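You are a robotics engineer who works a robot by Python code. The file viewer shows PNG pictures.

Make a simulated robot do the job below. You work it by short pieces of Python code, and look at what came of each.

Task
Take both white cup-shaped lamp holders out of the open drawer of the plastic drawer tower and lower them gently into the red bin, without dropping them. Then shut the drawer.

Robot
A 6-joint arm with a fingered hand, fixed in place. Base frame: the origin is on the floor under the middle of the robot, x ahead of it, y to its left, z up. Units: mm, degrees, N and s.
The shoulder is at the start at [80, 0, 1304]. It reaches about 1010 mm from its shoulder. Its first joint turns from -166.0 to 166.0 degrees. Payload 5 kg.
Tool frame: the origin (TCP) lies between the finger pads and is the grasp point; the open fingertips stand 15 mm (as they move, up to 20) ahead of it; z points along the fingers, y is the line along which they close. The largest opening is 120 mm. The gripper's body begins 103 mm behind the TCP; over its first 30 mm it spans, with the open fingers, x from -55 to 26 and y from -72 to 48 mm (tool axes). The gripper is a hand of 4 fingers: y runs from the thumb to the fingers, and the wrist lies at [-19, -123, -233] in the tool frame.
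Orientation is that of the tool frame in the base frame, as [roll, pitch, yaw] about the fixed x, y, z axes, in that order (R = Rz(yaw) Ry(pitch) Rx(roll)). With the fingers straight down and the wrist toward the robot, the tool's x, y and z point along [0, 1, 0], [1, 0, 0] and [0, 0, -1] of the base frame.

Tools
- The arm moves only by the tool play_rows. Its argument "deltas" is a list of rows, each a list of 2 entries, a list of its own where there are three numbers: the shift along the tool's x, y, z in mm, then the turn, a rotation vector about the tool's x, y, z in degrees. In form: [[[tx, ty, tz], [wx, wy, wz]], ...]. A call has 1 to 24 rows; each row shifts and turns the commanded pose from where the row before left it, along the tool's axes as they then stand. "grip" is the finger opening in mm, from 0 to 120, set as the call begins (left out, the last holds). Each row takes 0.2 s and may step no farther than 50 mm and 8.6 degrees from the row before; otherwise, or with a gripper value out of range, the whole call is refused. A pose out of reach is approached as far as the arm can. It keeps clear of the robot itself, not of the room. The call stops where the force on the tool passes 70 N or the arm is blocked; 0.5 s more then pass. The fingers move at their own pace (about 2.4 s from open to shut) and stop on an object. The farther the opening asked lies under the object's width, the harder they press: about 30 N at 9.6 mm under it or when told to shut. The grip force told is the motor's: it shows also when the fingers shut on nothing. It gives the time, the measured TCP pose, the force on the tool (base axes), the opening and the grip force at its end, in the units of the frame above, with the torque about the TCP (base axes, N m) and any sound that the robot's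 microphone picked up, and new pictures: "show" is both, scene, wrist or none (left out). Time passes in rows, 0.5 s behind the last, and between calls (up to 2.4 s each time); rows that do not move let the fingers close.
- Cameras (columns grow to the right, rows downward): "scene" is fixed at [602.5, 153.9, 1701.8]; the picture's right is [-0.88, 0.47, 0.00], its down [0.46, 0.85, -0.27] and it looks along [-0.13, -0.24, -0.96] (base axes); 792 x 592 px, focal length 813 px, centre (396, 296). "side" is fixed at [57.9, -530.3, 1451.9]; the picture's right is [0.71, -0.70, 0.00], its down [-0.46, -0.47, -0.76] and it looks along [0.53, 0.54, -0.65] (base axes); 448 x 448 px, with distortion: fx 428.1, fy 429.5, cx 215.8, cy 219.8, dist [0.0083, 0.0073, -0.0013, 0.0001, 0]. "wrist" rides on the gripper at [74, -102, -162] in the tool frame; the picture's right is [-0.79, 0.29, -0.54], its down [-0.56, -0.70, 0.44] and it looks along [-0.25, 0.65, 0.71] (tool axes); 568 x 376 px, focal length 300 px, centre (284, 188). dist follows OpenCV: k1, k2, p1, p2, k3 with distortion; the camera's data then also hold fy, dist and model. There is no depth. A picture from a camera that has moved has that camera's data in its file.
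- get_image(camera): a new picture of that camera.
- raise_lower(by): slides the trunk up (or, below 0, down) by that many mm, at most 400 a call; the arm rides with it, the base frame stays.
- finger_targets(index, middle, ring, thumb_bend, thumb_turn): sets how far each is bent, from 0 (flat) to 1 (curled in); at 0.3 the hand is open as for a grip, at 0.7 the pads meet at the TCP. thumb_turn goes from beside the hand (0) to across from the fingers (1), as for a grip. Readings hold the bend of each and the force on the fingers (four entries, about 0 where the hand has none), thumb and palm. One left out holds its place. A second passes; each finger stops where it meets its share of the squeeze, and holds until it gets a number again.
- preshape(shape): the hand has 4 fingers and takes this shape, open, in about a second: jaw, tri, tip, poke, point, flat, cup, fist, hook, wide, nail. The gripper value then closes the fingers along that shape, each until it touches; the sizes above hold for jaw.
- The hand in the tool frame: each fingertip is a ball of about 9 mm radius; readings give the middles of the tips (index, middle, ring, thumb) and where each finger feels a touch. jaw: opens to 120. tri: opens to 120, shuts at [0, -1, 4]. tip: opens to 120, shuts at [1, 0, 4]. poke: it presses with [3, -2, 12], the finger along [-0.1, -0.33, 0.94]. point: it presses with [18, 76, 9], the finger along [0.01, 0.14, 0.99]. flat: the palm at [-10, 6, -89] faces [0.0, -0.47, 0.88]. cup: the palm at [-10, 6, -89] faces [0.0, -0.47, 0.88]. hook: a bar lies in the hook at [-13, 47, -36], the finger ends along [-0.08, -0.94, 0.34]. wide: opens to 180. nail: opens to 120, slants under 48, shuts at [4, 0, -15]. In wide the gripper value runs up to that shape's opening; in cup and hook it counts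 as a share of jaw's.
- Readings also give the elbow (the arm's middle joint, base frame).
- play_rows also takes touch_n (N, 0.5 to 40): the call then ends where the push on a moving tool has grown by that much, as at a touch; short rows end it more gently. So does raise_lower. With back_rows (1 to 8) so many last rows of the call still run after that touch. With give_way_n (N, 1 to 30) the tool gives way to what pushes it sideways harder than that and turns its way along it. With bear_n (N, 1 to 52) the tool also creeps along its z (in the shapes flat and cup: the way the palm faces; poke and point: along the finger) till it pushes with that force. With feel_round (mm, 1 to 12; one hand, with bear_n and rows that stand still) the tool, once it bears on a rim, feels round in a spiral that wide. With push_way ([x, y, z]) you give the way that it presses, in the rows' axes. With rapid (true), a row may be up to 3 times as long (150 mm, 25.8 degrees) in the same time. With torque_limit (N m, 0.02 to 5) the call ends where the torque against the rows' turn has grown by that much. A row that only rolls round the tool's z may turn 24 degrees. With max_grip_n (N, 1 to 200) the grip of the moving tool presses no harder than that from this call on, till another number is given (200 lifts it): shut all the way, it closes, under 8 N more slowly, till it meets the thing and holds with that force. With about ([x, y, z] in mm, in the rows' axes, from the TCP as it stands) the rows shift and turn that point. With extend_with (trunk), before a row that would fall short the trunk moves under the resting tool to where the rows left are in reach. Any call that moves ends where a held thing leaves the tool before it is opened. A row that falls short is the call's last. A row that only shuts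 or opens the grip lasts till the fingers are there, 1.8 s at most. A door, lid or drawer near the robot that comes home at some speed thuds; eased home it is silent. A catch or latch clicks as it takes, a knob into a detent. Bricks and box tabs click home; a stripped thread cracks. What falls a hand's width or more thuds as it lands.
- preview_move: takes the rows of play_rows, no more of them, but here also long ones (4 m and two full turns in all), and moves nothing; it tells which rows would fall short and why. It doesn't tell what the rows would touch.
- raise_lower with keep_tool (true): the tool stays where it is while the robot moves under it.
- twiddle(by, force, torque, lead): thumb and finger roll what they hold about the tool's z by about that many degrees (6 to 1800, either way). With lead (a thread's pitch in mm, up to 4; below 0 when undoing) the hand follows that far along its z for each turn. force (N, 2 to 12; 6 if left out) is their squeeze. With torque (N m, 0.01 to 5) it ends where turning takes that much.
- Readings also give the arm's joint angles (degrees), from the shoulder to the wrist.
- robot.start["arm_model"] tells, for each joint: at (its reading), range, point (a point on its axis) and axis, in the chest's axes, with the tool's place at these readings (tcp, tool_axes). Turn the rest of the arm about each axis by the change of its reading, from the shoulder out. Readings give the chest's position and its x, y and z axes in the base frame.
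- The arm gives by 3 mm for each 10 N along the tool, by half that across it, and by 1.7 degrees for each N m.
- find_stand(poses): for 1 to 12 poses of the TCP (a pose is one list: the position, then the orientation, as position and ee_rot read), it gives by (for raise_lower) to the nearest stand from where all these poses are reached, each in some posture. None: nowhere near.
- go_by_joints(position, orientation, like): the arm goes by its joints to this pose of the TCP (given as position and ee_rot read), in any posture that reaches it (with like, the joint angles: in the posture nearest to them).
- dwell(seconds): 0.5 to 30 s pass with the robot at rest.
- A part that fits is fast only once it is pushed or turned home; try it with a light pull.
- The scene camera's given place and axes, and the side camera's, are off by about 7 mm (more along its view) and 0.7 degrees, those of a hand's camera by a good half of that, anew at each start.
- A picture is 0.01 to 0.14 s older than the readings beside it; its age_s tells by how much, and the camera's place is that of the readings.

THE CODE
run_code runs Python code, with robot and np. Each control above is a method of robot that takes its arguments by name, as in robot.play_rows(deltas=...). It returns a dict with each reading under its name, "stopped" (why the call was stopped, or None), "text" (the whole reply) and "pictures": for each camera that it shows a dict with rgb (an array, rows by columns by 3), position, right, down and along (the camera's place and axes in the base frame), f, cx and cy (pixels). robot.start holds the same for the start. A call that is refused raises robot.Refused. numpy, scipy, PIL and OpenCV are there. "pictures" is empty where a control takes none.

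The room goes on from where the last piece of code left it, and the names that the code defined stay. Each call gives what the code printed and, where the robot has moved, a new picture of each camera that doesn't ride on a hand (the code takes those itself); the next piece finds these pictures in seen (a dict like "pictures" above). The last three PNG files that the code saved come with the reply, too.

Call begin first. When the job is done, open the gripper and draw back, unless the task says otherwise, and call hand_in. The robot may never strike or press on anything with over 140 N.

Request:
begin()

```text
The code runs in /workdir/runs/start0.
t: 0.0
position: [677.2, -232.3, 1101.6]
ee_rot: [179.9, 0.0, 90.0]
ft_force: [0.0, -0.4, 0.4]
wrist_torque: [0.04, 0.01, -0.03]
gripper_width: 119.7
gripper_force: 0.0
shape: jaw
bend: [0.3, 0.3, 0.3, 0.3, 0.97]
finger forces: [0.1, 0.1, 0.1, 0.1, 0.0, 0.0]
fingertips: [[8.2, 67.9, 3.9], [-14.1, 69.7, 4.6], [-36.8, 69.1, 0.0], [0.3, -68.8, 2.1]]
joint angles: [27.9, 48.2, 0.0, 101.2, 18.0, -114.6, -15.2]
elbow: [372.6, -156.6, 1060.6]
trunk travel left (down, up): [-583.0, 257.0]
chest position: [0.8, 0.5, 1303.2]
chest axes: [[1.0, -0.0002, -0.0001], [0.0002, 1.0, 0.0001], [0.0001, -0.0001, 1.0]]
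at 0 s; pictures: scene, side
```

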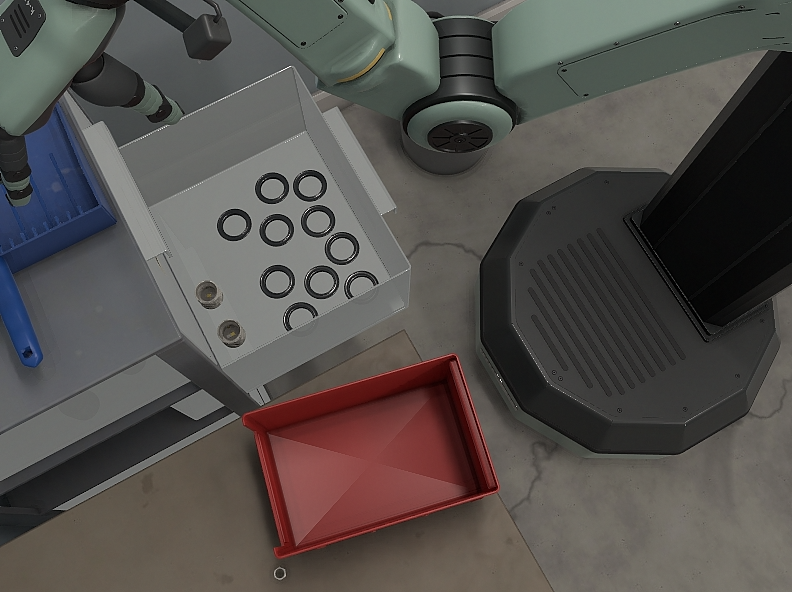

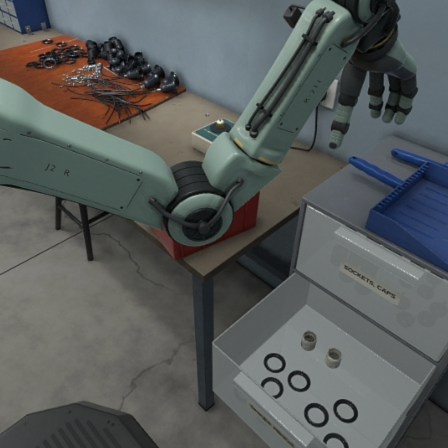

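```python
from PIL import Image
import cv2, json
print({k:v for k,v in robot.start.items() if k not in('pictures','text')})
for c in ['scene','side','wrist']:
    r=robot.get_image(camera=c)
    p=r['pictures'][c]
    print(c,{k:v for k,v in p.items() if k!='rgb'})
    Image.fromarray(p['rgb']).save(f'{c}0.png')
im=Image.open('scene0.png').crop((130,220,330,420)).resize((1000,1000),Image.LANCZOS); im.save('a.png')
im=Image.open('side0.png').crop((190,170,448,448)).resize((1032,1112),Image.LANCZOS); im.save('b.png')
Image.open('wrist0.png').resize((1136,752),Image.LANCZOS).save('c.png')
```

```text
{'stopped': None, 't': 0.0, 'position': [677.2, -232.3, 1101.6], 'ee_rot': [179.9, 0.0, 90.0], 'ft_force': [0.0, -0.4, 0.4], 'wrist_torque': [0.04, 0.01, -0.03], 'gripper_width': 119.7, 'gripper_force': 0.0, 'shape': 'jaw', 'bend': [0.3, 0.3, 0.3, 0.3, 0.97], 'finger forces': [0.1, 0.1, 0.1, 0.1, 0.0, 0.0], 'fingertips': [[8.2, 67.9, 3.9], [-14.1, 69.7, 4.6], [-36.8, 69.1, 0.0], [0.3, -68.8, 2.1]], 'joint angles': [27.9, 48.2, 0.0, 101.2, 18.0, -114.6, -15.2], 'elbow': [372.6, -156.6, 1060.6], 'trunk travel left (down, up)': [-583.0, 257.0], 'chest position': [0.8, 0.5, 1303.2], 'chest axes': [[1.0, -0.0002, -0.0001], [0.0002, 1.0, 0.0001], [0.0001, -0.0001, 1.0]], 'arm_model': {'at': [27.93, 48.21, 0.0, 101.19, 18.04, -114.63, -15.21], 'range': [[-164.0, 164.0], [-66.0, 124.0], [0.0, 0.0], [2.0, 147.0], [-164.0, 164.0], [-115.0, 115.0], [-172.0, 172.0]], 'point': [[79.9, 0.1, 105.1], [79.9, 0.1, 0.1], [160.3, -42.5, -81.3], [370.9, -154.1, -242.3], [449.2, -195.7, -168.4], [553.2, -250.7, 30.6], [595.3, -250.8, -25.3]], 'axis': [[0.0001, -0.0001, -1.0], [-0.4683, -0.8836, 0.0], [0.0, 0.0, 0.0], [-0.4683, -0.8836, 0.0], [0.4496, -0.2383, 0.8608], [-0.2098, -0.965, -0.1575], [0.6018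, -0.0004, -0.7986]], 'slides': [False, False, False, False, False, False, False], 'tcp': [676.1, -231.4, -202.4], 'tool_axes': [[0.0002, 1.0, -0.0004], [1.0, -0.0002, 0.0], [0.0, -0.0004, -1.0]]}}
scene {'position': array([ 602.5,  153.9, 1701.8]), 'right': array([-0.8804,  0.4742,  0.    ]), 'down': array([ 0.4561,  0.8467, -0.2741]), 'along': array([-0.13  , -0.2413, -0.9617]), 'f': 813.3, 'cx': 396.0, 'cy': 296.0, 'age_s': 0.031}
side {'position': array([  57.9, -530.3, 1451.9]), 'right': array([ 0.7147, -0.6994,  0.    ]), 'down': array([-0.455 , -0.465 , -0.7594]), 'along': array([ 0.5311,  0.5428, -0.6506]), 'f': 428.1, 'cx': 215.8, 'cy': 219.8, 'fy': 429.5, 'dist': array([ 0.0083,  0.0073, -0.0013,  0.0001,  0.    ]), 'model': 'radial', 'age_s': 0.089}
wrist {'position': array([ 573.9, -158.1, 1263.8]), 'right': array([ 0.2881, -0.7886,  0.5432]), 'down': array([-0.6996, -0.5607, -0.4429]), 'along': array([ 0.6539, -0.2524, -0.7132]), 'f': 299.6, 'cx': 284.0, 'cy': 188.0, 'age_s': 0.043}
at 0 s; pictures: a.png, b.png, c.png
```

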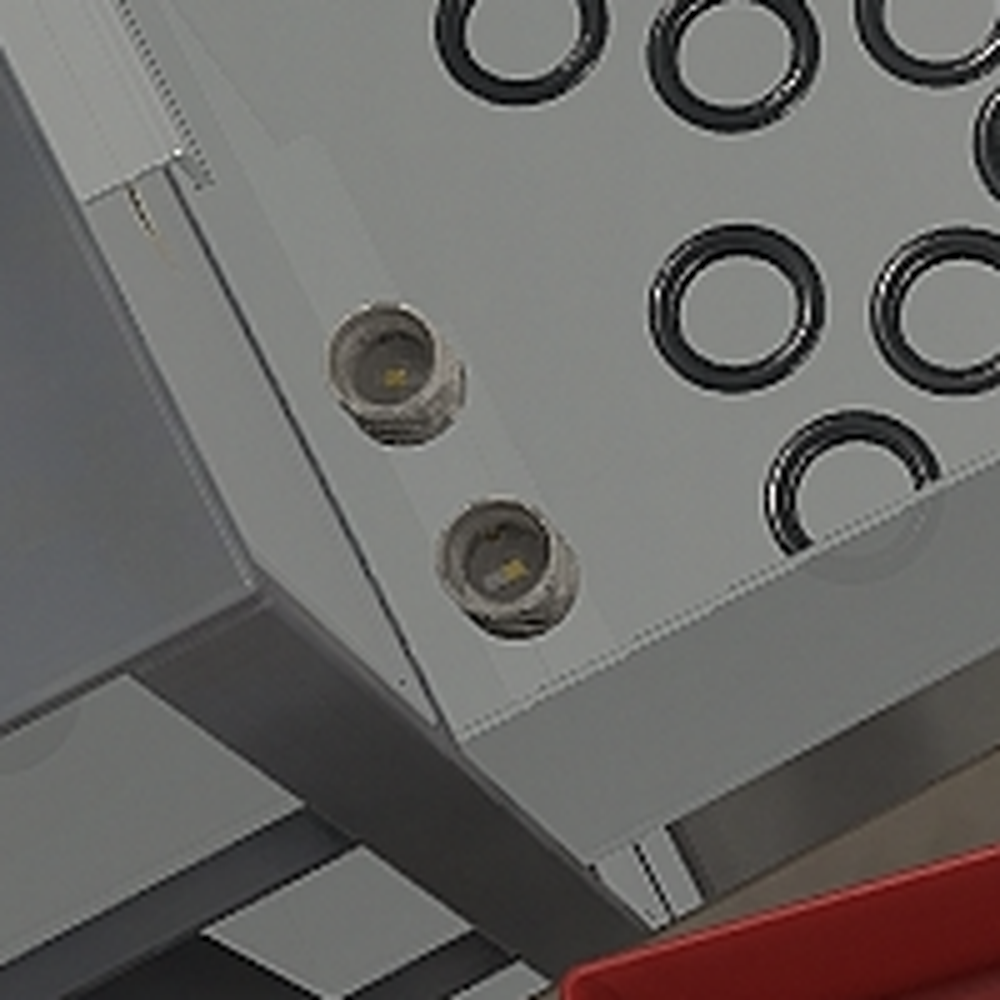

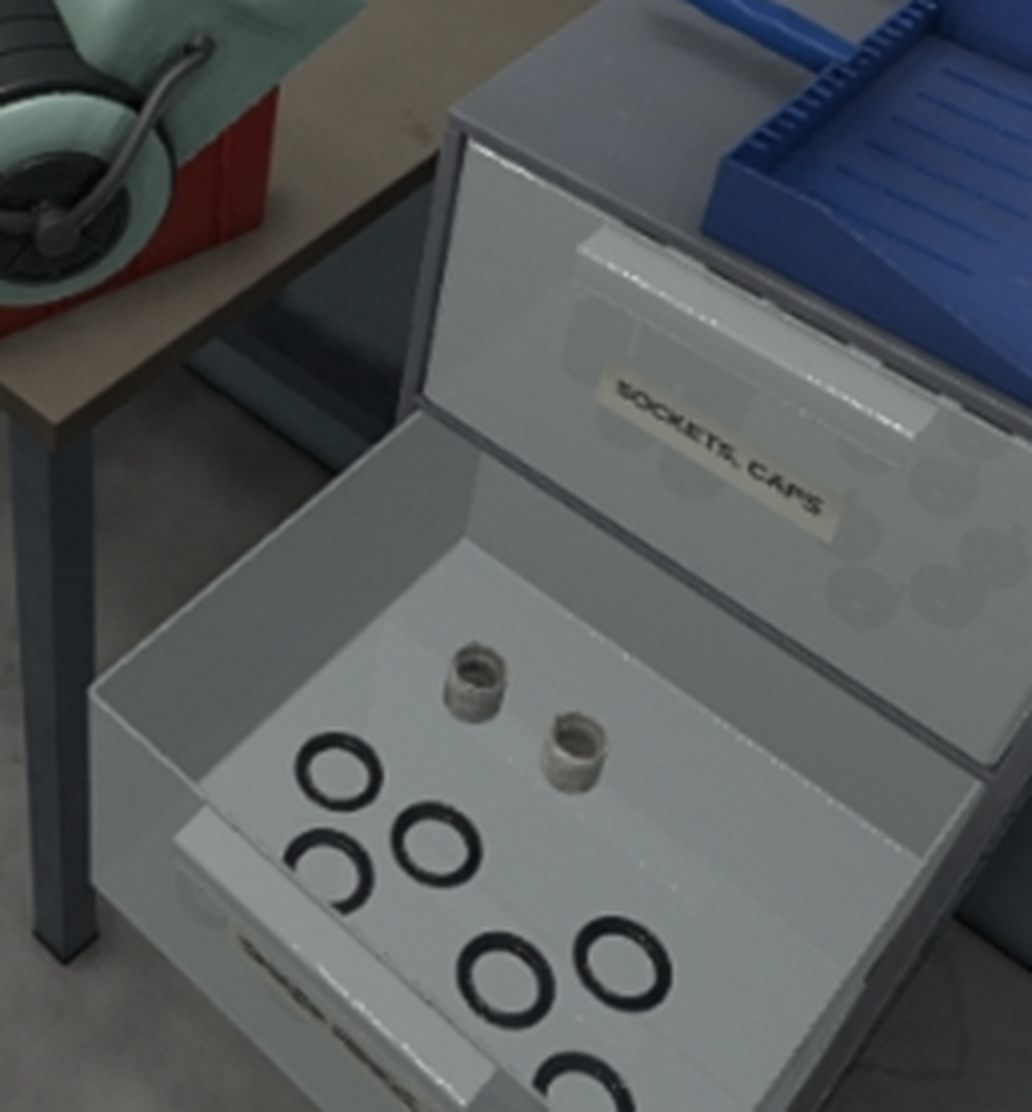

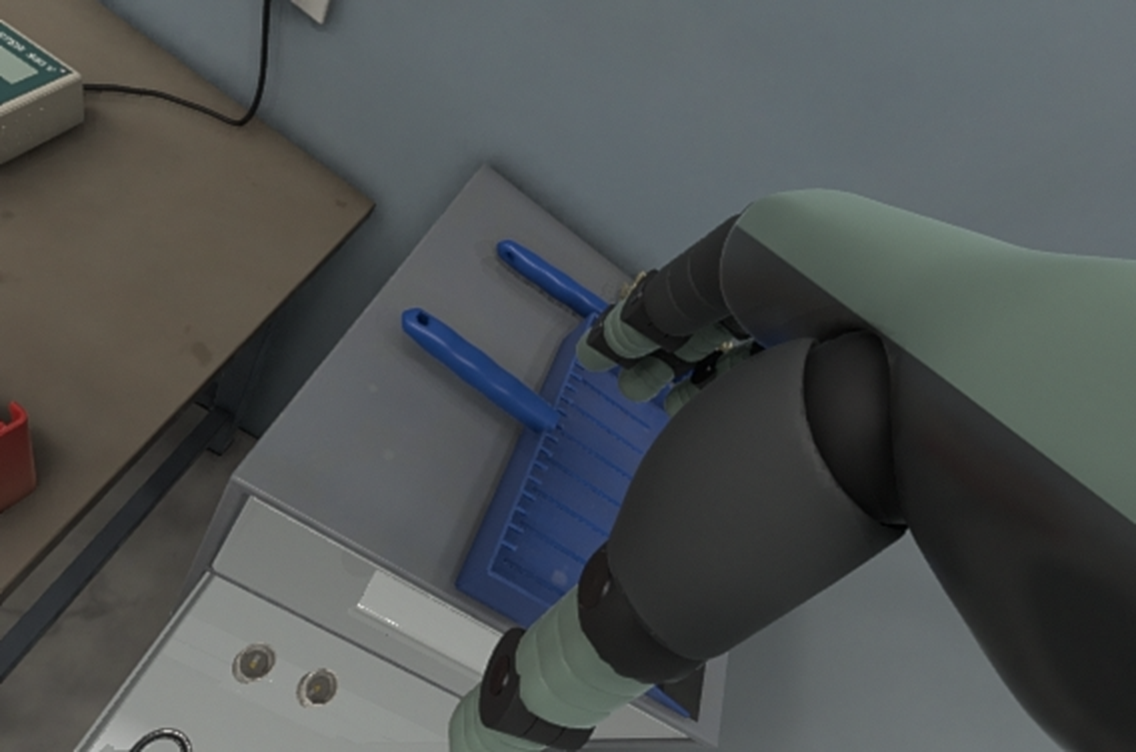

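```python
from scipy.spatial.transform import Rotation as Rot
np.set_printoptions(precision=1,suppress=True,linewidth=160)
cams={c:robot.get_image(camera=c)['pictures'][c] for c in ['scene','side','wrist']}
def ray(p,u,v):
    x=(u-p['cx'])/p['f']; y=(v-p['cy'])/p.get('fy',p['f'])
    if 'dist' in p:
        K=np.array([[p['f'],0,p['cx']],[0,p['fy'],p['cy']],[0,0,1]])
        x,y=cv2.undistortPoints(np.array([[[u,v]]],float),K,np.array(p['dist']))[0,0]
    d=np.array(p['right'])*x+np.array(p['down'])*y+np.array(p['along'])
    return np.array(p['position'],float),d/np.linalg.norm(d)
def tri(*obs):
    A=np.zeros((3,3));b=np.zeros(3);R=[]
    for p,u,v in obs:
        o,d=ray(p,u,v);M=np.eye(3)-np.outer(d,d);A+=M;b+=M@o;R.append((o,M))
    X=np.linalg.solve(A,b)
    return X,np.array([np.linalg.norm(M@(X-o)) for o,M in R])
def onz(p,u,v,z):
    o,d=ray(p,u,v);return o+d*(z-o[2])/d[2]
def proj(p,X):
    d=np.array(X,float)-np.array(p['position']);z=d@p['along']
    return np.array([p['cx']+p['f']*(d@p['right'])/z,p['cy']+p.get('fy',p['f'])*(d@p['down'])/z])
S,D,W=cams['scene'],cams['side'],cams['wrist']
print('A top',tri((S,206.6,291.6),(D,334,354.3),(W,158.5,343)))
print('B top',tri((S,229.4,330.6),(D,309.3,336.5),(W,127,331)))
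print('tower top FL corner',tri((S,182,338),(D,303,198),(W,117,239)))
print('drawer front left top',tri((S,410,264),(D,213,342.5)))
print('drawer back left top',tri((S,222,368),(D,295,272),(W,106,286)))
print('drawer front left bottom',tri((S,409,306),(D,213.5,390)))
print('ring',tri((S,277.3,281.6),(D,274.8,362.8)))
print('ring',tri((S,234.3,224.5),(D,345.7,410.8)))
print('table corner',tri((S,405,330),(D,203.5,276)))
print('handle l',tri((S,396,208),(D,234,379.5)))
for n,im in [('a',Image.open('scene0.png').crop((60,40,440,420)).resize((1140,1140),Image.LANCZOS)),('b',Image.open('scene0.png').crop((220,320,540,592)).resize((1280,1088),Image.LANCZOS)),('c',Image.open('side0.png').resize((1344,1344),Image.LANCZOS))]: im.save(n+'.png')
```

```text
A top (array([ 694.2, -302.6,  478.4]), array([2.6, 6.4, 5.6]))
B top (array([ 689. , -228.3,  483. ]), array([3.5, 6.8, 6. ]))
tower top FL corner (array([ 711.7, -125.5,  872. ]), array([5.7, 8.2, 3.3]))
drawer front left top (array([ 423.7, -143.7,  646.4]), array([2.9, 2.9]))
drawer back left top (array([ 710.7, -139.5,  644.7]), array([6.4, 7.6, 3.9]))
drawer front left bottom (array([ 424.4, -141.4,  437.5]), array([4.3, 4.3]))
ring (array([ 574.8, -237.5,  509.1]), array([20.8, 20.8]))
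ring (array([ 612. , -400.4,  441.8]), array([4.2, 4.2]))
table corner (array([485.7, -48. , 735.1]), array([4., 4.]))
handle l (array([ 399.4, -229.9,  633.5]), array([3.3, 3.3]))
at 0 s; pictures: a.png, b.png, c.png
```

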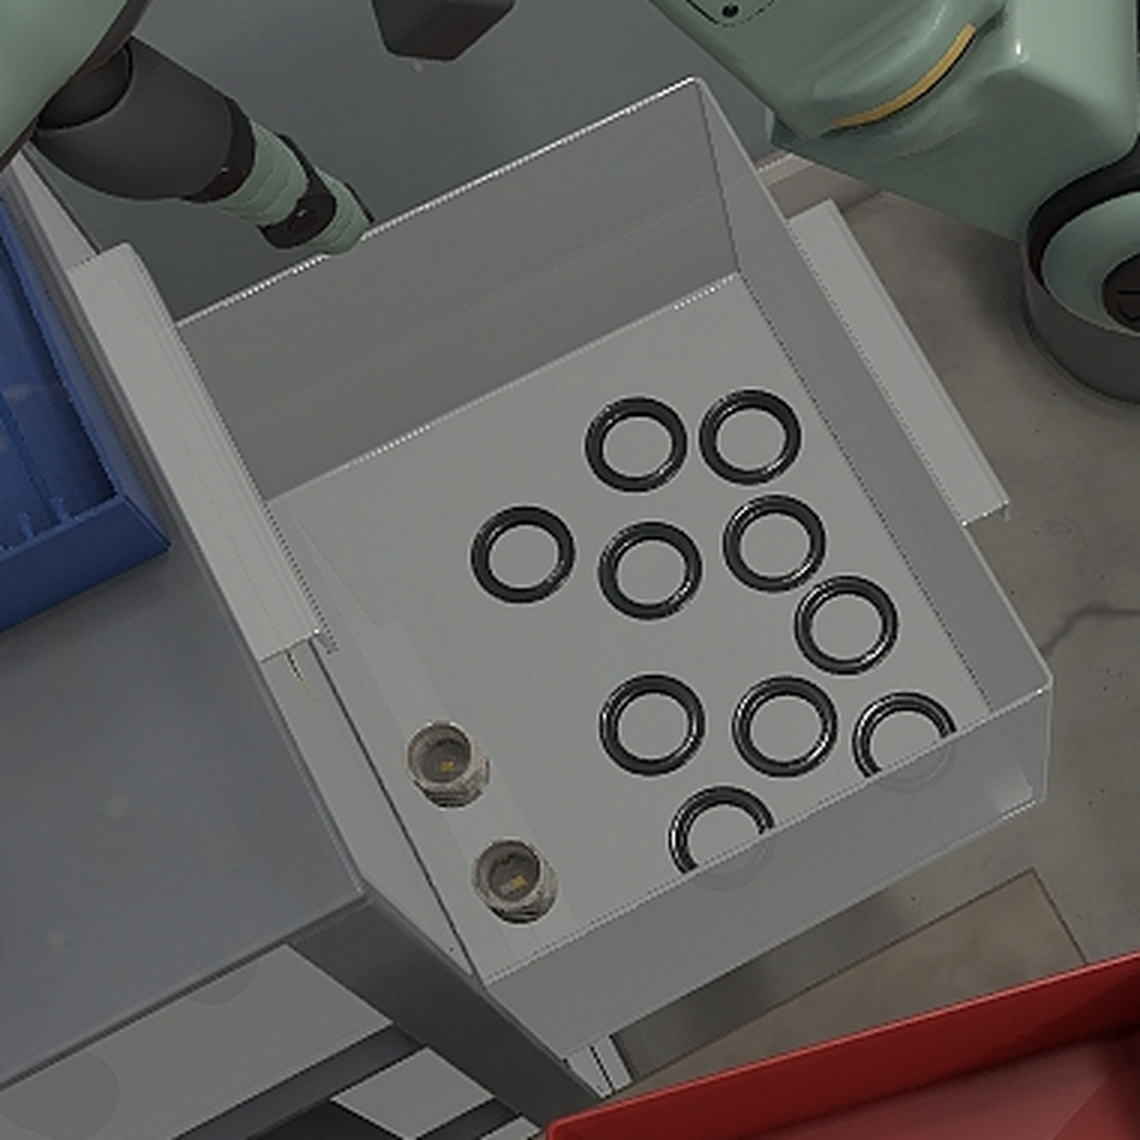

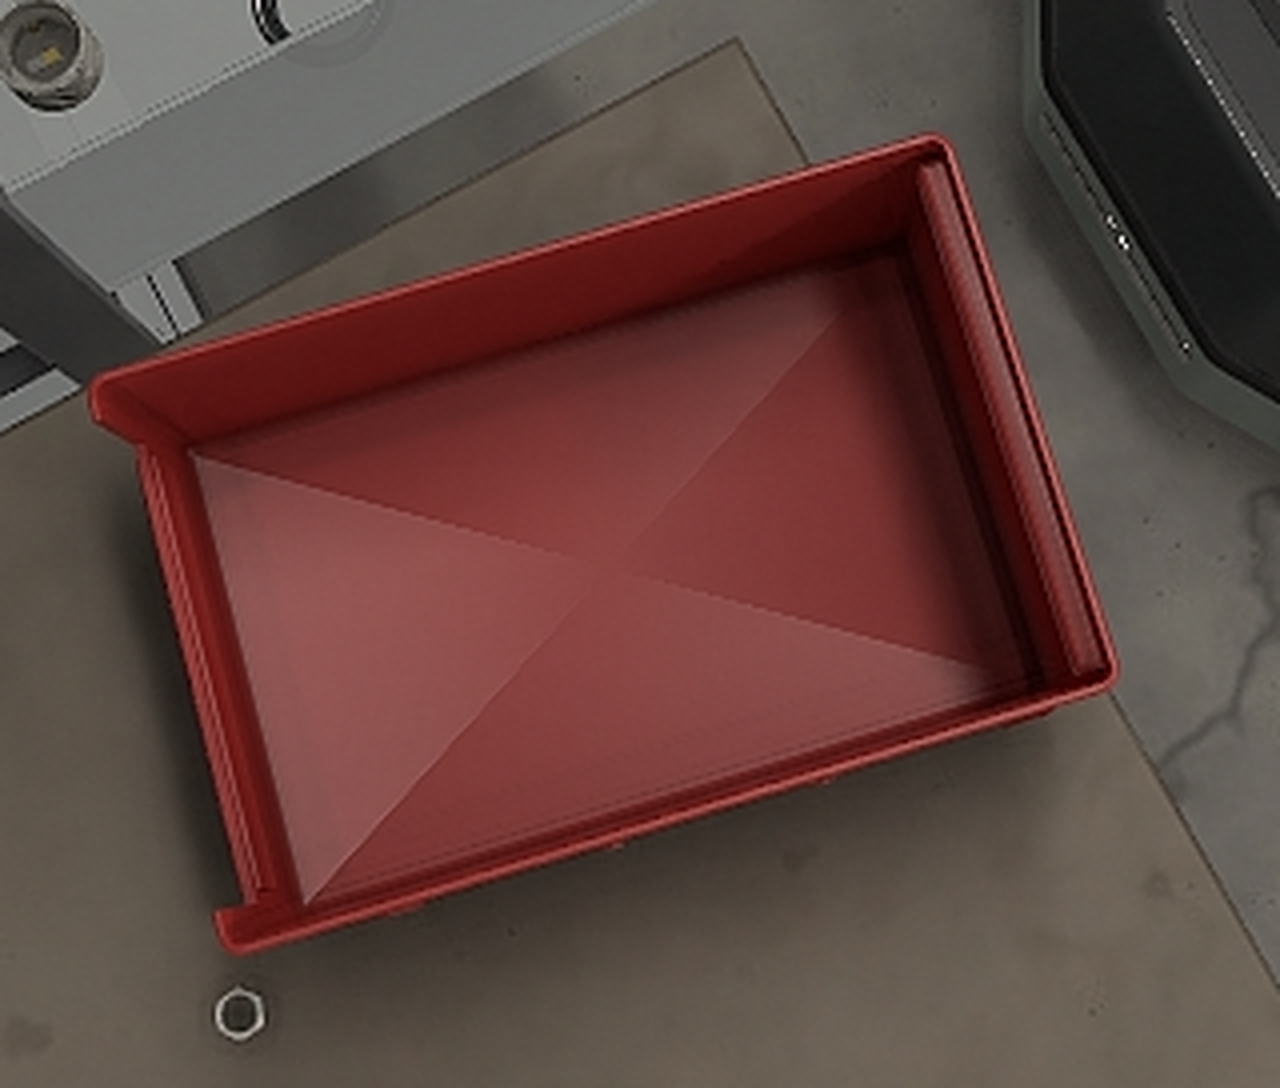

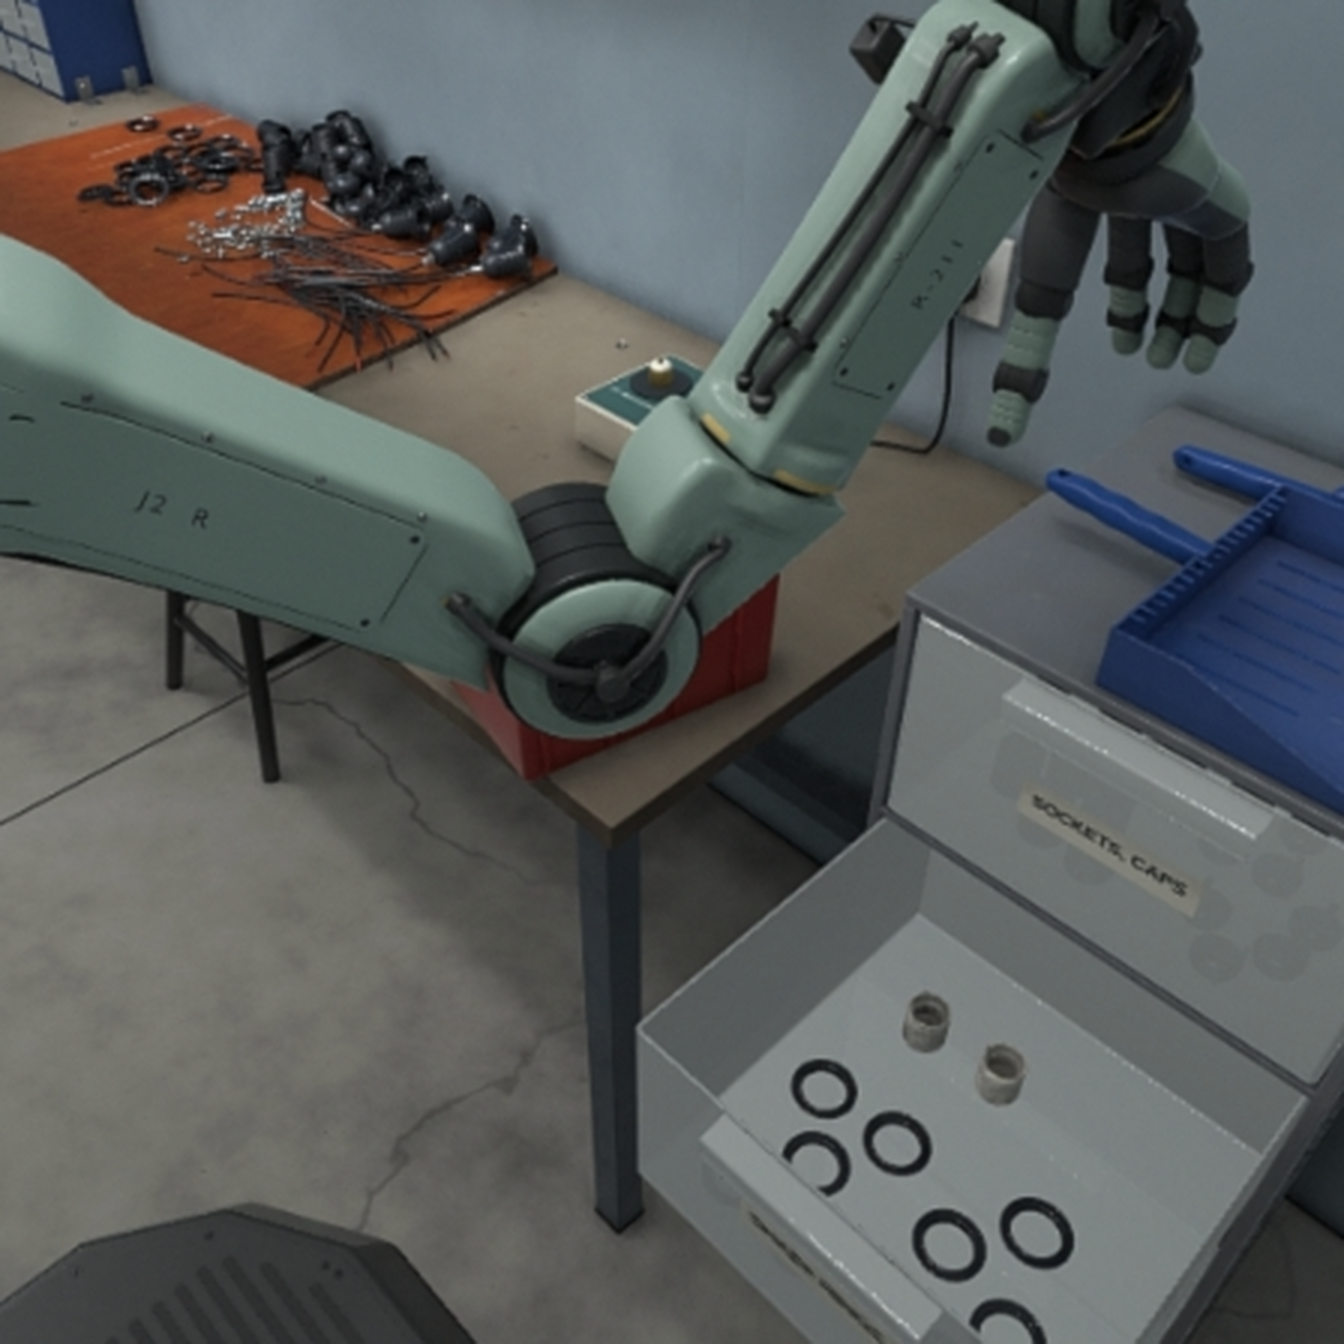

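```python
print('drawer FR top',onz(S,291.5,66,646),'FR floor',onz(S,306,131,440))
print('back left floor',onz(D,306.5,304.5,440),'back right', onz(D,420,385,440))
print('upper handle',tri((S,167,251),(D,335,232)), 'other end',tri((S,103,121.5),(D,419,278)))
print('bin bottom near',onz(D,177,259.5,735),onz(D,255.5,226,735))
for z in (835,855,875): print(z,[onz(S,u,v,z) for u,v in[(243,415),(456,354),(499,491),(277,558)]])
print('bin floor',[onz(S,u,v,739) for u,v in[(267.5,433),(447,380),(478,493),(295.5,546),(374,462.5)]])
AM=robot.start['arm_model']
q0=np.array(AM['at']);PT=np.array(AM['point']);AX=np.array(AM['axis']);RG=np.array(AM['range'])
def fk(q,cz=1303.2):
    R=np.eye(3);t=np.zeros(3);pts=[]
    for i in range(7):
        pts.append(R@PT[i]+t)
        if i==2: continue
        Ri=Rot.from_rotvec(AX[i]/np.linalg.norm(AX[i])*np.radians(q[i]-q0[i])).as_matrix()
        t=R@(PT[i]-Ri@PT[i])+t;R=R@Ri
    c=np.array([0.8,0.5,cz])
    return R@np.array(AM['tcp'])+t+c,R@np.array(AM['tool_axes']).T,np.array(pts)+c
from scipy.optimize import least_squares
def ik(p,R,cz,qi):
    idx=[0,1,3,4,5,6]
    def f(x):
        q=np.zeros(7);q[idx]=x;P,RR,_=fk(q,cz)
        return np.r_[P-p,200*Rot.from_matrix(RR@R.T).as_rotvec()]
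    s=least_squares(f,np.clip(np.array(qi)[idx],RG[idx,0]+.01,RG[idx,1]-.01),bounds=(RG[idx,0],RG[idx,1]))
    q=np.zeros(7);q[idx]=s.x
    return q,np.linalg.norm(s.fun)
R0=np.array([[0,1,0],[1,0,0],[0,0,-1.]]).T
def ori(yaw=0,tilt=0,roll=0):
    # tilt>0: fingers point forward
    return Rot.from_euler('z',yaw,degrees=True).as_matrix()@Rot.from_euler('y',-tilt,degrees=True).as_matrix()@Rot.from_euler('x',roll,degrees=True).as_matrix()@R0
for name,p,R in [('B',[690,-228,465],ori(20,0)),('A',[692,-302,465],ori(10,0)),('Bback',[600,-270,490],ori(20,0)),('Bup',[590,-290,750],ori(20,0)),('hi',[560,-290,950],ori(10,0)),('bin',[580,60,765],ori(0,0))]:
    for cz in (1303,1200,1150,1100):
        q,e=ik(np.array(p),R,cz,q0);_,_,pts=fk(q,cz)
        print(name,cz,q,round(e,1),'elb',pts[3],'wr',pts[5])
```

```text
drawer FR top [ 428.3 -492.9  646. ] FR floor [ 428.3 -494.4  440. ]
back left floor [ 807.2 -147.3  440. ] back right [ 805.7 -496.2  440. ]
upper handle (array([ 689.8, -229.1,  853.5]), array([6.2, 6.2])) other end (array([ 690.3, -409.1,  855.4]), array([6.5, 6.5]))
bin bottom near [479.8  29.8 735. ] [698.1 -19.7 735. ]
835 [array([691.1, -24.9, 835. ]), array([459.,  25., 835.]), array([491. , 172.3, 835. ]), array([722.8, 122.6, 835. ])]
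855 [array([689. , -20.8, 855. ]), array([462.3,  28. , 855. ]), array([493.6, 171.8, 855. ]), array([720. , 123.3, 855. ])]
875 [array([687. , -16.6, 875. ]), array([465.6,  30.9, 875. ]), array([496.2, 171.4, 875. ]), array([717.3, 124. , 875. ])]
bin floor [array([684.6, -11.9, 739. ]), array([468.2,  33.2, 739. ]), array([501.1, 164.8, 739. ]), array([712. , 117.4, 739. ]), array([590.4,  77.5, 739. ])]
B 1303 [ 27.3  36.3   0.   11.9  56.1 -23.7 -93.2] 71.8 elb [ 322.8 -124.1  998. ] wr [ 525.3 -228.4  742.8]
B 1200 [ 29.6  43.2   0.   11.9  46.9 -37.  -83.1] 11.2 elb [ 347.5 -150.6  929.6] wr [ 570.8 -277.2  703.4]
B 1150 [ 30.   35.3   0.   36.7  35.8 -52.  -67.5] 0.0 elb [ 311.7 -132.7  840.1] wr [ 581.2 -288.3  698. ]
B 1100 [ 30.   31.2   0.   52.9  31.4 -62.1 -59.5] 0.0 elb [ 291.9 -121.3  771.8] wr [ 581.2 -288.3  698. ]
A 1303 [ 31.9  37.2   0.   11.9  55.4 -20.  -88. ] 87.3 elb [ 315.9 -145.6 1002.3] wr [ 512.8 -268.   750.7]
A 1200 [ 33.9  43.8   0.   11.9  45.7 -31.8 -77.6] 25.5 elb [ 337.8 -171.8  932.9] wr [ 552.8 -316.1  709.4]
A 1150 [ 34.8  47.6   0.   11.9  42.  -39.2 -73.2] 0.9 elb [ 349.  -185.7  904.1] wr [ 573.6 -341.5  698.4]
A 1100 [ 34.8  36.5   0.   43.3  30.8 -55.9 -56.9] 0.0 elb [ 305.2 -155.4  796. ] wr [ 574.4 -342.5  698. ]
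Bback 1303 [ 37.6  36.    0.   11.9  54.1 -34.9 -99. ] 25.8 elb [ 294.9 -164.5  996.4] wr [ 474.1 -302.7  739.8]
Bback 1200 [ 38.9  25.3   0.   49.6  36.7 -59.5 -73.7] 0.0 elb [ 243.5 -130.6  848.7] wr [ 491.2 -330.3  723. ]
Bback 1150 [ 38.9  22.5   0.   62.9  33.7 -68.  -66.9] 0.0 elb [ 229.8 -119.6  788.8] wr [ 491.2 -330.3  723. ]
Bback 1100 [ 38.9  21.5   0.   72.9  32.1 -75.6 -61.8] 0.0 elb [ 225.  -115.7  735.6] wr [ 491.2 -330.3  723. ]
Bup 1303 [ 41.2  22.7   0.   80.6  32.  -84.4 -59. ] 0.0 elb [ 225.7 -126.4  942.5] wr [ 481.2 -350.3  983. ]
Bup 1200 [ 41.2  26.5   0.   92.4  32.2 -97.6 -50.8] 0.0 elb [ 243.2 -141.8  852.9] wr [ 481.2 -350.3  983. ]
Bup 1150 [  41.2   29.5    0.    96.3   32.9 -103.5  -46.9] 0.0 elb [ 257.  -153.9  815. ] wr [ 481.2 -350.3  983. ]
Bup 1100 [  41.2   33.3    0.    99.3   33.9 -109.1  -43.1] 0.0 elb [ 273.4 -168.2  781.3] wr [ 481.2 -350.3  983. ]
hi 1303 [  42.5   28.4    0.   108.    30.3 -109.   -35.3] 0.0 elb [ 248.8 -153.2  963.6] wr [ 442.4 -330.5 1183. ]
hi 1200 [  43.7   36.2    0.   112.5   35.4 -115.   -27.9] 20.2 elb [ 277.2 -186.8  894.3] wr [ 428.9 -331.5 1164.6]
hi 1150 [  45.1   39.6    0.   113.8   39.7 -115.   -24.2] 37.6 elb [ 285.2 -204.2  861.2] wr [ 417.1 -336.4 1147.9]
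hi 1100 [  46.6   43.9    0.   113.8   44.7 -115.   -20.2] 52.6 elb [ 293.7 -224.8  833.6] wr [ 407.  -344.7 1133.4]
bin 1303 [ -6.1   1.8   0.  111.8  -3.7 -76.8   5.7] 0.0 elb [131.9   6.  897.4] wr [457.1  40.6 998. ]
bin 1200 [ -6.1   8.3   0.  122.9  -3.6 -94.4   4.6] 0.0 elb [177.6  10.9 803. ] wr [457.1  40.6 998. ]
bin 1150 [  -6.1   13.2    0.   126.8   -3.7 -103.1    4. ] 0.0 elb [210.3  14.4 762.5] wr [457.1  40.6 998. ]
bin 1100 [  -6.1   19.     0.   129.7   -3.9 -111.8    3.4] 0.0 elb [248.6  18.4 727.7] wr [457.1  40.6 998. ]
at 0 s; pictures: none, as the robot has not moved
```

```python
last=robot.start
def pose(r=None):
    r=r or last
    return np.array(r['position'],float),Rot.from_euler('xyz',r['ee_rot'],degrees=True).as_matrix()
def mkrows(p0,Ra,p1,Rb,step=25,astep=5):
    p0=np.array(p0,float);p1=np.array(p1,float)
    rv=Rot.from_matrix(Ra.T@Rb).as_rotvec()
    n=int(max(1,np.ceil(np.linalg.norm(p1-p0)/step),np.ceil(np.degrees(np.linalg.norm(rv))/astep)))
    rows=[];R=Ra
    for i in range(n):
        rows.append([list(map(float,R.T@((p1-p0)/n))),list(map(float,np.degrees(rv/n)))])
        R=R@Rot.from_rotvec(rv/n).as_matrix()
    return rows
def rep(r):
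    global last
    last=r
    print({k:r.get(k) for k in ['stopped','t','position','ee_rot','ft_force','gripper_width','gripper_force','finger forces','joint angles','elbow','chest position']})
    for l in r['text'].split('\n'):
        if any(w in l.lower() for w in['sound','short','touch','heard','thud','click']): print('   >>',l)
    return r
def move(p,R=None,step=25,astep=5,**kw):
    p0,Ra=pose()
    rows=mkrows(p0,Ra,p,Ra if R is None else R,step,astep)
    for i in range(0,len(rows),24):
        r=rep(robot.play_rows(deltas=rows[i:i+24],**kw))
        if r['stopped']: break
    return r
def prev(p,R):
    p0,Ra=pose();print(robot.preview_move(deltas=mkrows(p0,Ra,p,R,45,8))['text'])
def pic(c='wrist',name=None,s=2,crop=None):
    p=robot.get_image(camera=c)['pictures'][c]
    im=Image.fromarray(p['rgb'])
    if crop: im=im.crop(crop)
    im.resize((int(im.width*s),int(im.height*s)),Image.LANCZOS).save(name or c+'.png')
    return p
prev([555,-300,950],ori(15,0))
move([555,-300,950],ori(15,0))
r=robot.preshape(shape='tri');rep(r);print(r['text'])
W1=pic()
```

```text
every row is in reach
fingertips at the last pose, as now bent (base frame): [[617.0, -274.0, 946.0], [624.0, -295.0, 945.0], [630.0, -316.0, 950.0], [487.0, -317.0, 948.0]]
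{'stopped': None, 't': 2.3, 'position': [551.9, -298.0, 949.6], 'ee_rot': [179.7, -0.1, 105.2], 'ft_force': [-0.5, -0.9, -0.4], 'gripper_width': 119.3, 'gripper_force': 0.1, 'finger forces': [0.0, 0.0, 0.1, 0.0, 0.1, 0.0], 'joint angles': [44.3, 29.4, 0.0, 105.8, 33.8, -110.3, -40.3], 'elbow': [247.7, -166.4, 969.2], 'chest position': [0.7, 0.3, 1303.2]}
{'stopped': None, 't': 3.2, 'position': [552.1, -297.9, 950.0], 'ee_rot': [179.8, -0.1, 105.1], 'ft_force': [-0.3, -0.1, 0.1], 'gripper_width': 118.5, 'gripper_force': 0.0, 'finger forces': [0.0, 0.0, 0.1, 0.0, 0.0, 0.0], 'joint angles': [44.2, 29.5, 0.0, 105.8, 33.7, -110.4, -40.2], 'elbow': [247.7, -164.1, 967.7], 'chest position': [0.7, 0.4, 1303.2]}
t: 3.2
position: [552.1, -297.9, 950.0]
ee_rot: [179.8, -0.1, 105.1]
ft_force: [-0.3, -0.1, 0.1]
wrist_torque: [-0.01, -0.01, 0.01]
gripper_width: 118.5
gripper_force: 0.0
shape: tri
bend: [0.31, 0.3, 0.94, 0.3, 0.97]
finger forces: [0.0, 0.0, 0.1, 0.0, 0.0, 0.0]
fingertips: [[10.3, 67.9, 4.4], [-11.6, 69.1, 4.8], [-33.4, -9.1, -63.5], [-0.5, -69.7, 2.1]]
joint angles: [44.2, 29.5, 0.0, 105.8, 33.7, -110.4, -40.2]
elbow: [247.7, -164.1, 967.7]
trunk travel left (down, up): [-583.0, 257.0]
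chest position: [0.7, 0.4, 1303.2]
chest axes: [[1.0, 0.0, 0.0], [0.0, 1.0, 0.0002], [0.0, -0.0002, 1.0]]
at 3 s; pictures: scene, side, wrist.png
```

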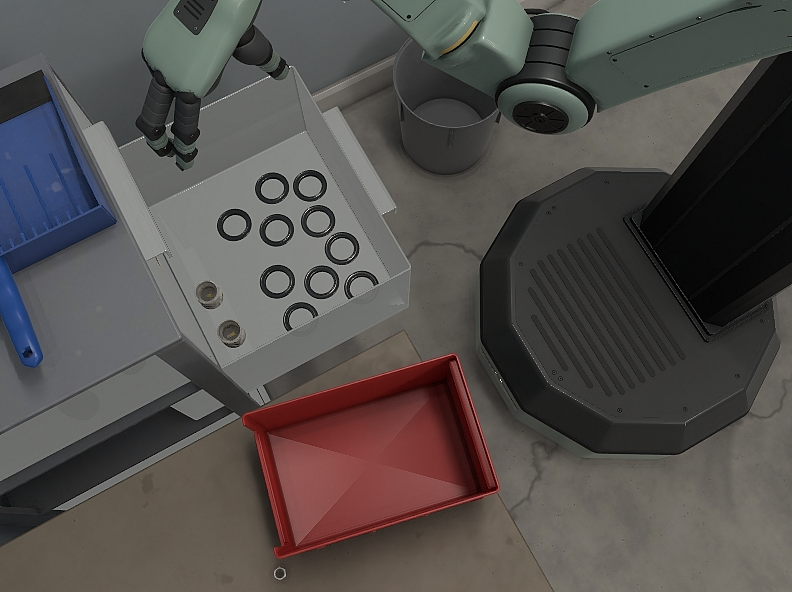

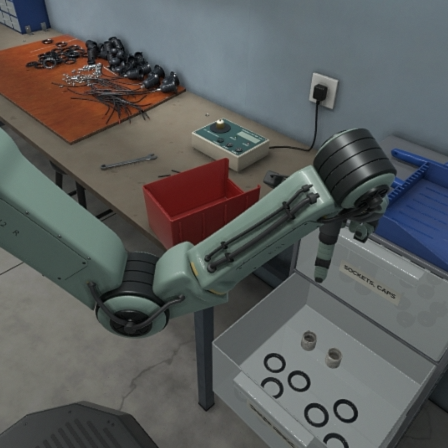

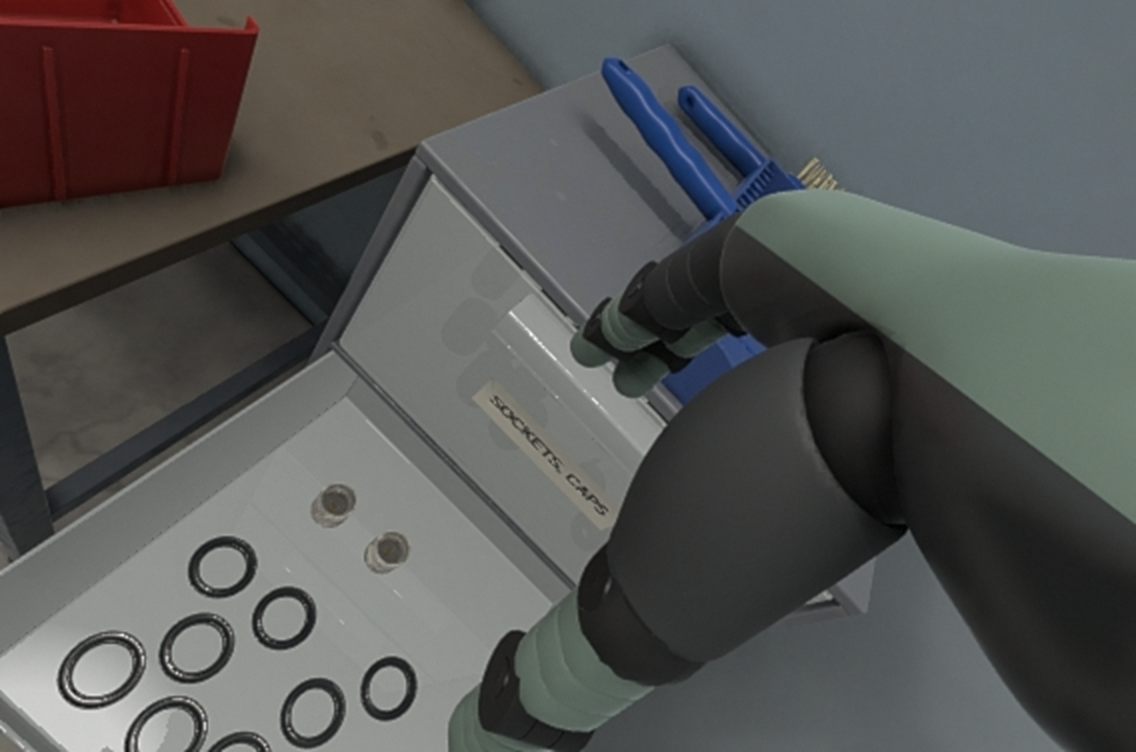

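```python
Z=[[0,0,0],[0,0,0]]
r=rep(robot.play_rows(deltas=[Z]*3,grip=70));print(r['fingertips'])
rep(robot.raise_lower(by=-175))
W2=pic(name='w2.png')
move([570,-300,680],ori(15,0),touch_n=10)
W3=pic(name='w3.png')
```

```text
{'stopped': None, 't': 5.0, 'position': [552.1, -297.9, 949.9], 'ee_rot': [179.8, -0.1, 105.1], 'ft_force': [-0.8, 0.4, -0.5], 'gripper_width': 70.0, 'gripper_force': 0.0, 'finger forces': [0.1, 0.1, 0.0, 0.0, 0.0, 0.0], 'joint angles': [44.2, 29.5, 0.0, 105.7, 33.7, -110.4, -40.2], 'elbow': [247.7, -164.1, 967.7], 'chest position': [0.8, 0.4, 1303.2]}
[[10.6, 44.5, 5.1], [-11.4, 44.2, 4.4], [-32.6, -9.6, -64.5], [-0.1, -44.9, 3.1]]
{'stopped': None, 't': 7.6, 'position': [554.9, -297.7, 776.9], 'ee_rot': [179.8, 0.0, 105.1], 'ft_force': [-0.5, -0.3, -0.4], 'gripper_width': 70.0, 'gripper_force': 0.0, 'finger forces': [0.1, 0.0, 0.0, 0.0, 0.1, 0.0], 'joint angles': [44.2, 29.6, 0.0, 105.7, 33.7, -110.4, -40.1], 'elbow': [247.8, -163.2, 797.0], 'chest position': [0.1, 0.0, 1131.2]}
{'stopped': None, 't': 11.9, 'position': [568.1, -300.5, 676.6], 'ee_rot': [-179.8, 0.1, 105.0], 'ft_force': [0.5, 1.1, -0.5], 'gripper_width': 70.0, 'gripper_force': 0.1, 'finger forces': [0.1, 0.0, 0.0, 0.1, 0.0, 0.0], 'joint angles': [43.1, 24.0, 0.0, 96.0, 30.9, -97.2, -47.8], 'elbow': [226.7, -138.8, 773.1], 'chest position': [0.3, 0.0, 1131.3]}
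at 12 s; pictures: scene, side, w2.png, w3.png
```

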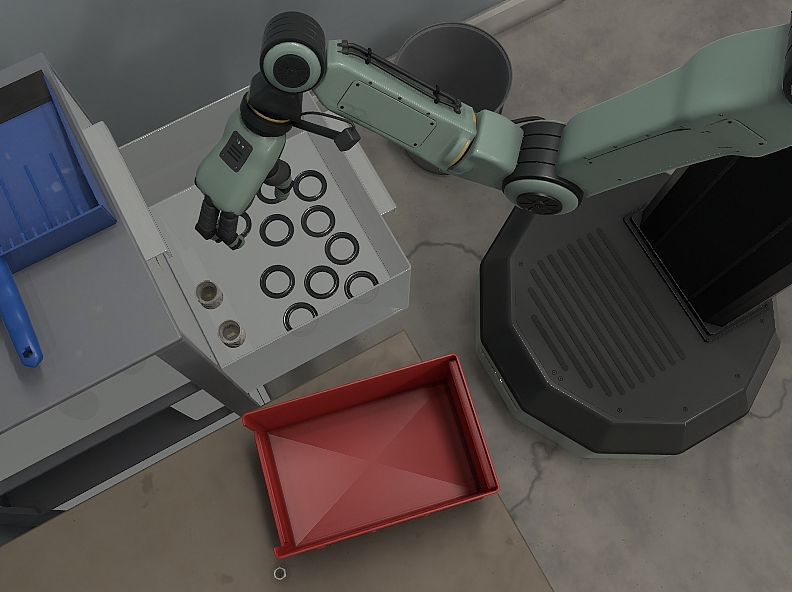

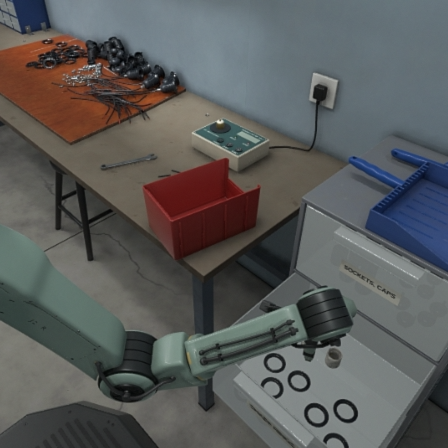

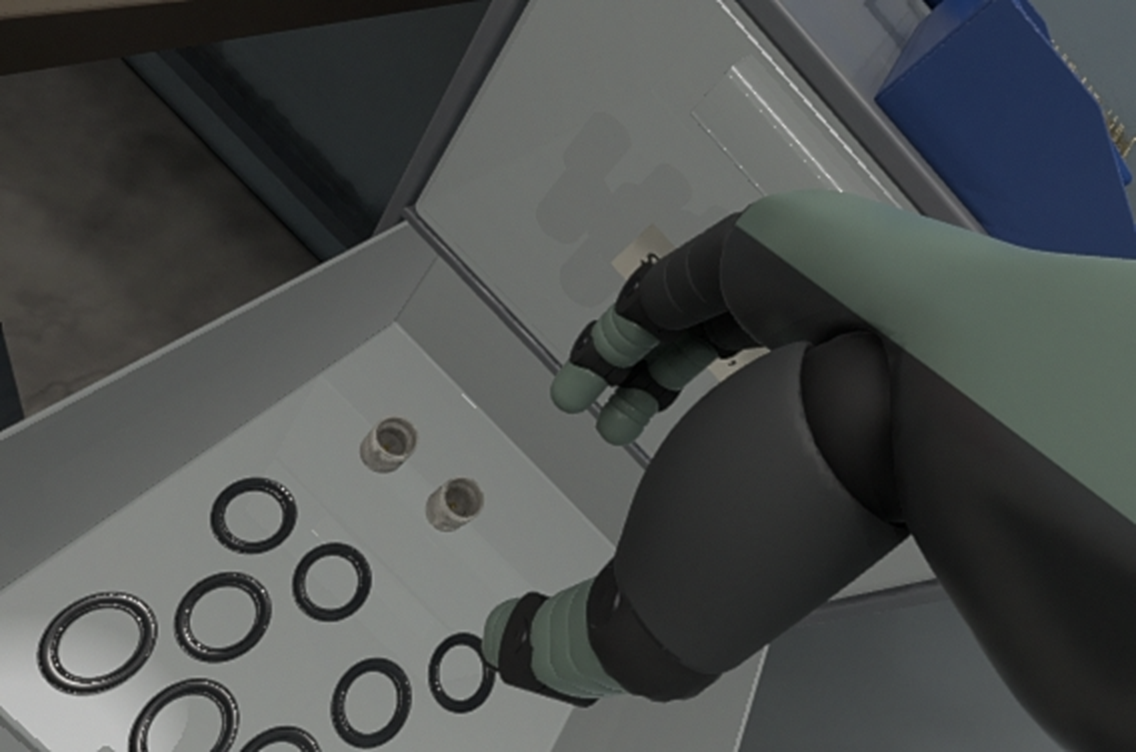

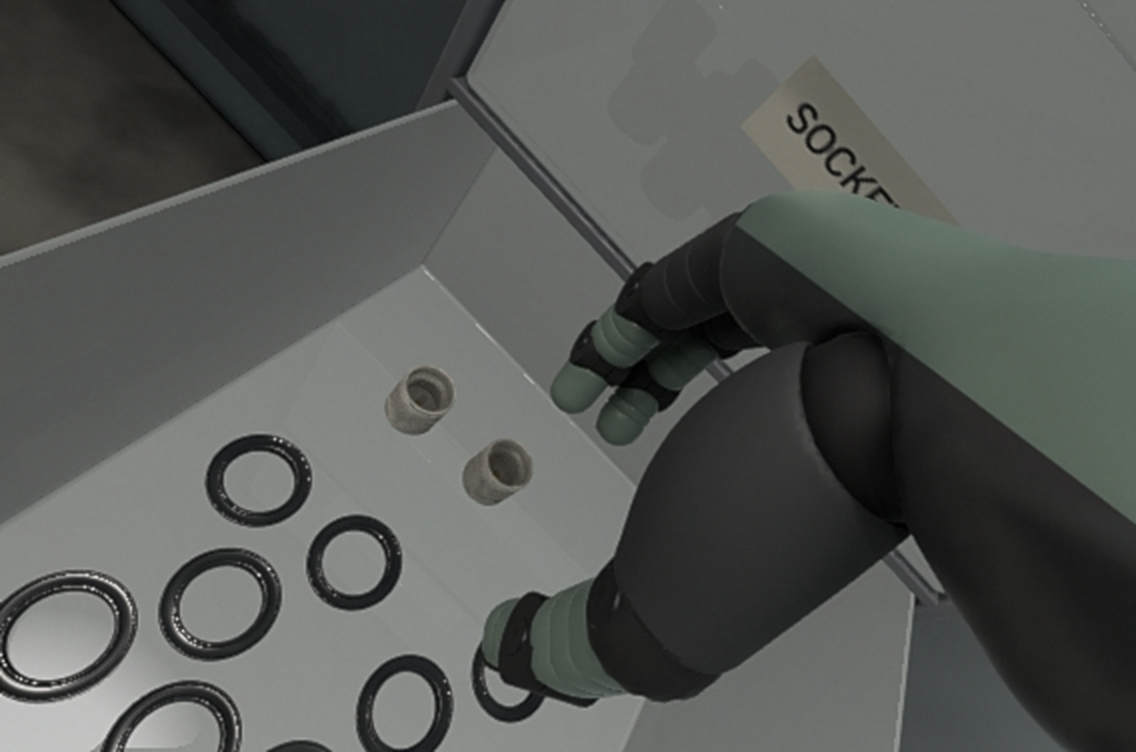

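```python
obsB=[(W,127,331),(W1,338/2,499/2),(W2,396/2,437/2),(W3,430/2,390/2)]
obsA=[(W,158.5,343),(W1,392/2,546/2),(W2,463/2,497/2),(W3,510/2,462/2)]
print(tri(*obsB),tri(*obsA))
print(tri(*obsB,(S,229.4,330.6),(D,309.3,336.5)),tri(*obsA,(S,206.6,291.6),(D,334,354.3)))
print('ring',tri((W1,222/2,566/2),(W2,253/2,515/2),(W3,258/2,480/2)))
print('back corner',tri((W1,346/2,396/2),(W2,396/2,322/2),(W3,423/2,265/2)))
print('bar corner',tri((W1,334/2,345/2),(W2,406/2,210/2),(W3,452/2,82/2)))
print('handle',tri((W1,509/2,311/2),(W2,731/2,66/2)))
move([590,-305,540],ori(15,0),touch_n=8)
W4=pic(name='w4.png')
```

```text
(array([ 682.1, -228. ,  494.2]), array([2. , 0.7, 2. , 0.8])) (array([ 686.7, -300.8,  495. ]), array([3.2, 0.7, 2.4, 1.3]))
(array([ 688.5, -228.1,  483.3]), array([5.6, 2.5, 1.2, 0.7, 3.6, 7.1])) (array([ 693.9, -302.8,  481.2]), array([6. , 2.4, 2.2, 2.4, 3.7, 5.7]))
ring (array([ 576.8, -200.6,  457.1]), array([0.7, 1.4, 0.8]))
back corner (array([ 791. , -142.7,  454.7]), array([1.1, 1.6, 0.6]))
bar corner (array([ 702.1, -137.4,  664.3]), array([0.5, 1.3, 1.5]))
handle (array([ 678.1, -229.1,  865.7]), array([0.4, 0.4]))
{'stopped': None, 't': 17.8, 'position': [590.4, -305.4, 542.0], 'ee_rot': [-179.8, 0.1, 105.0], 'ft_force': [0.1, -0.9, -0.4], 'gripper_width': 70.0, 'gripper_force': 0.0, 'finger forces': [0.0, 0.1, 0.1, 0.1, 0.0, 0.1], 'joint angles': [41.9, 22.4, 0.0, 75.3, 31.0, -77.5, -58.3], 'elbow': [220.3, -126.6, 767.4], 'chest position': [0.3, -0.1, 1131.3]}
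at 18 s; pictures: scene, side, w4.png
```

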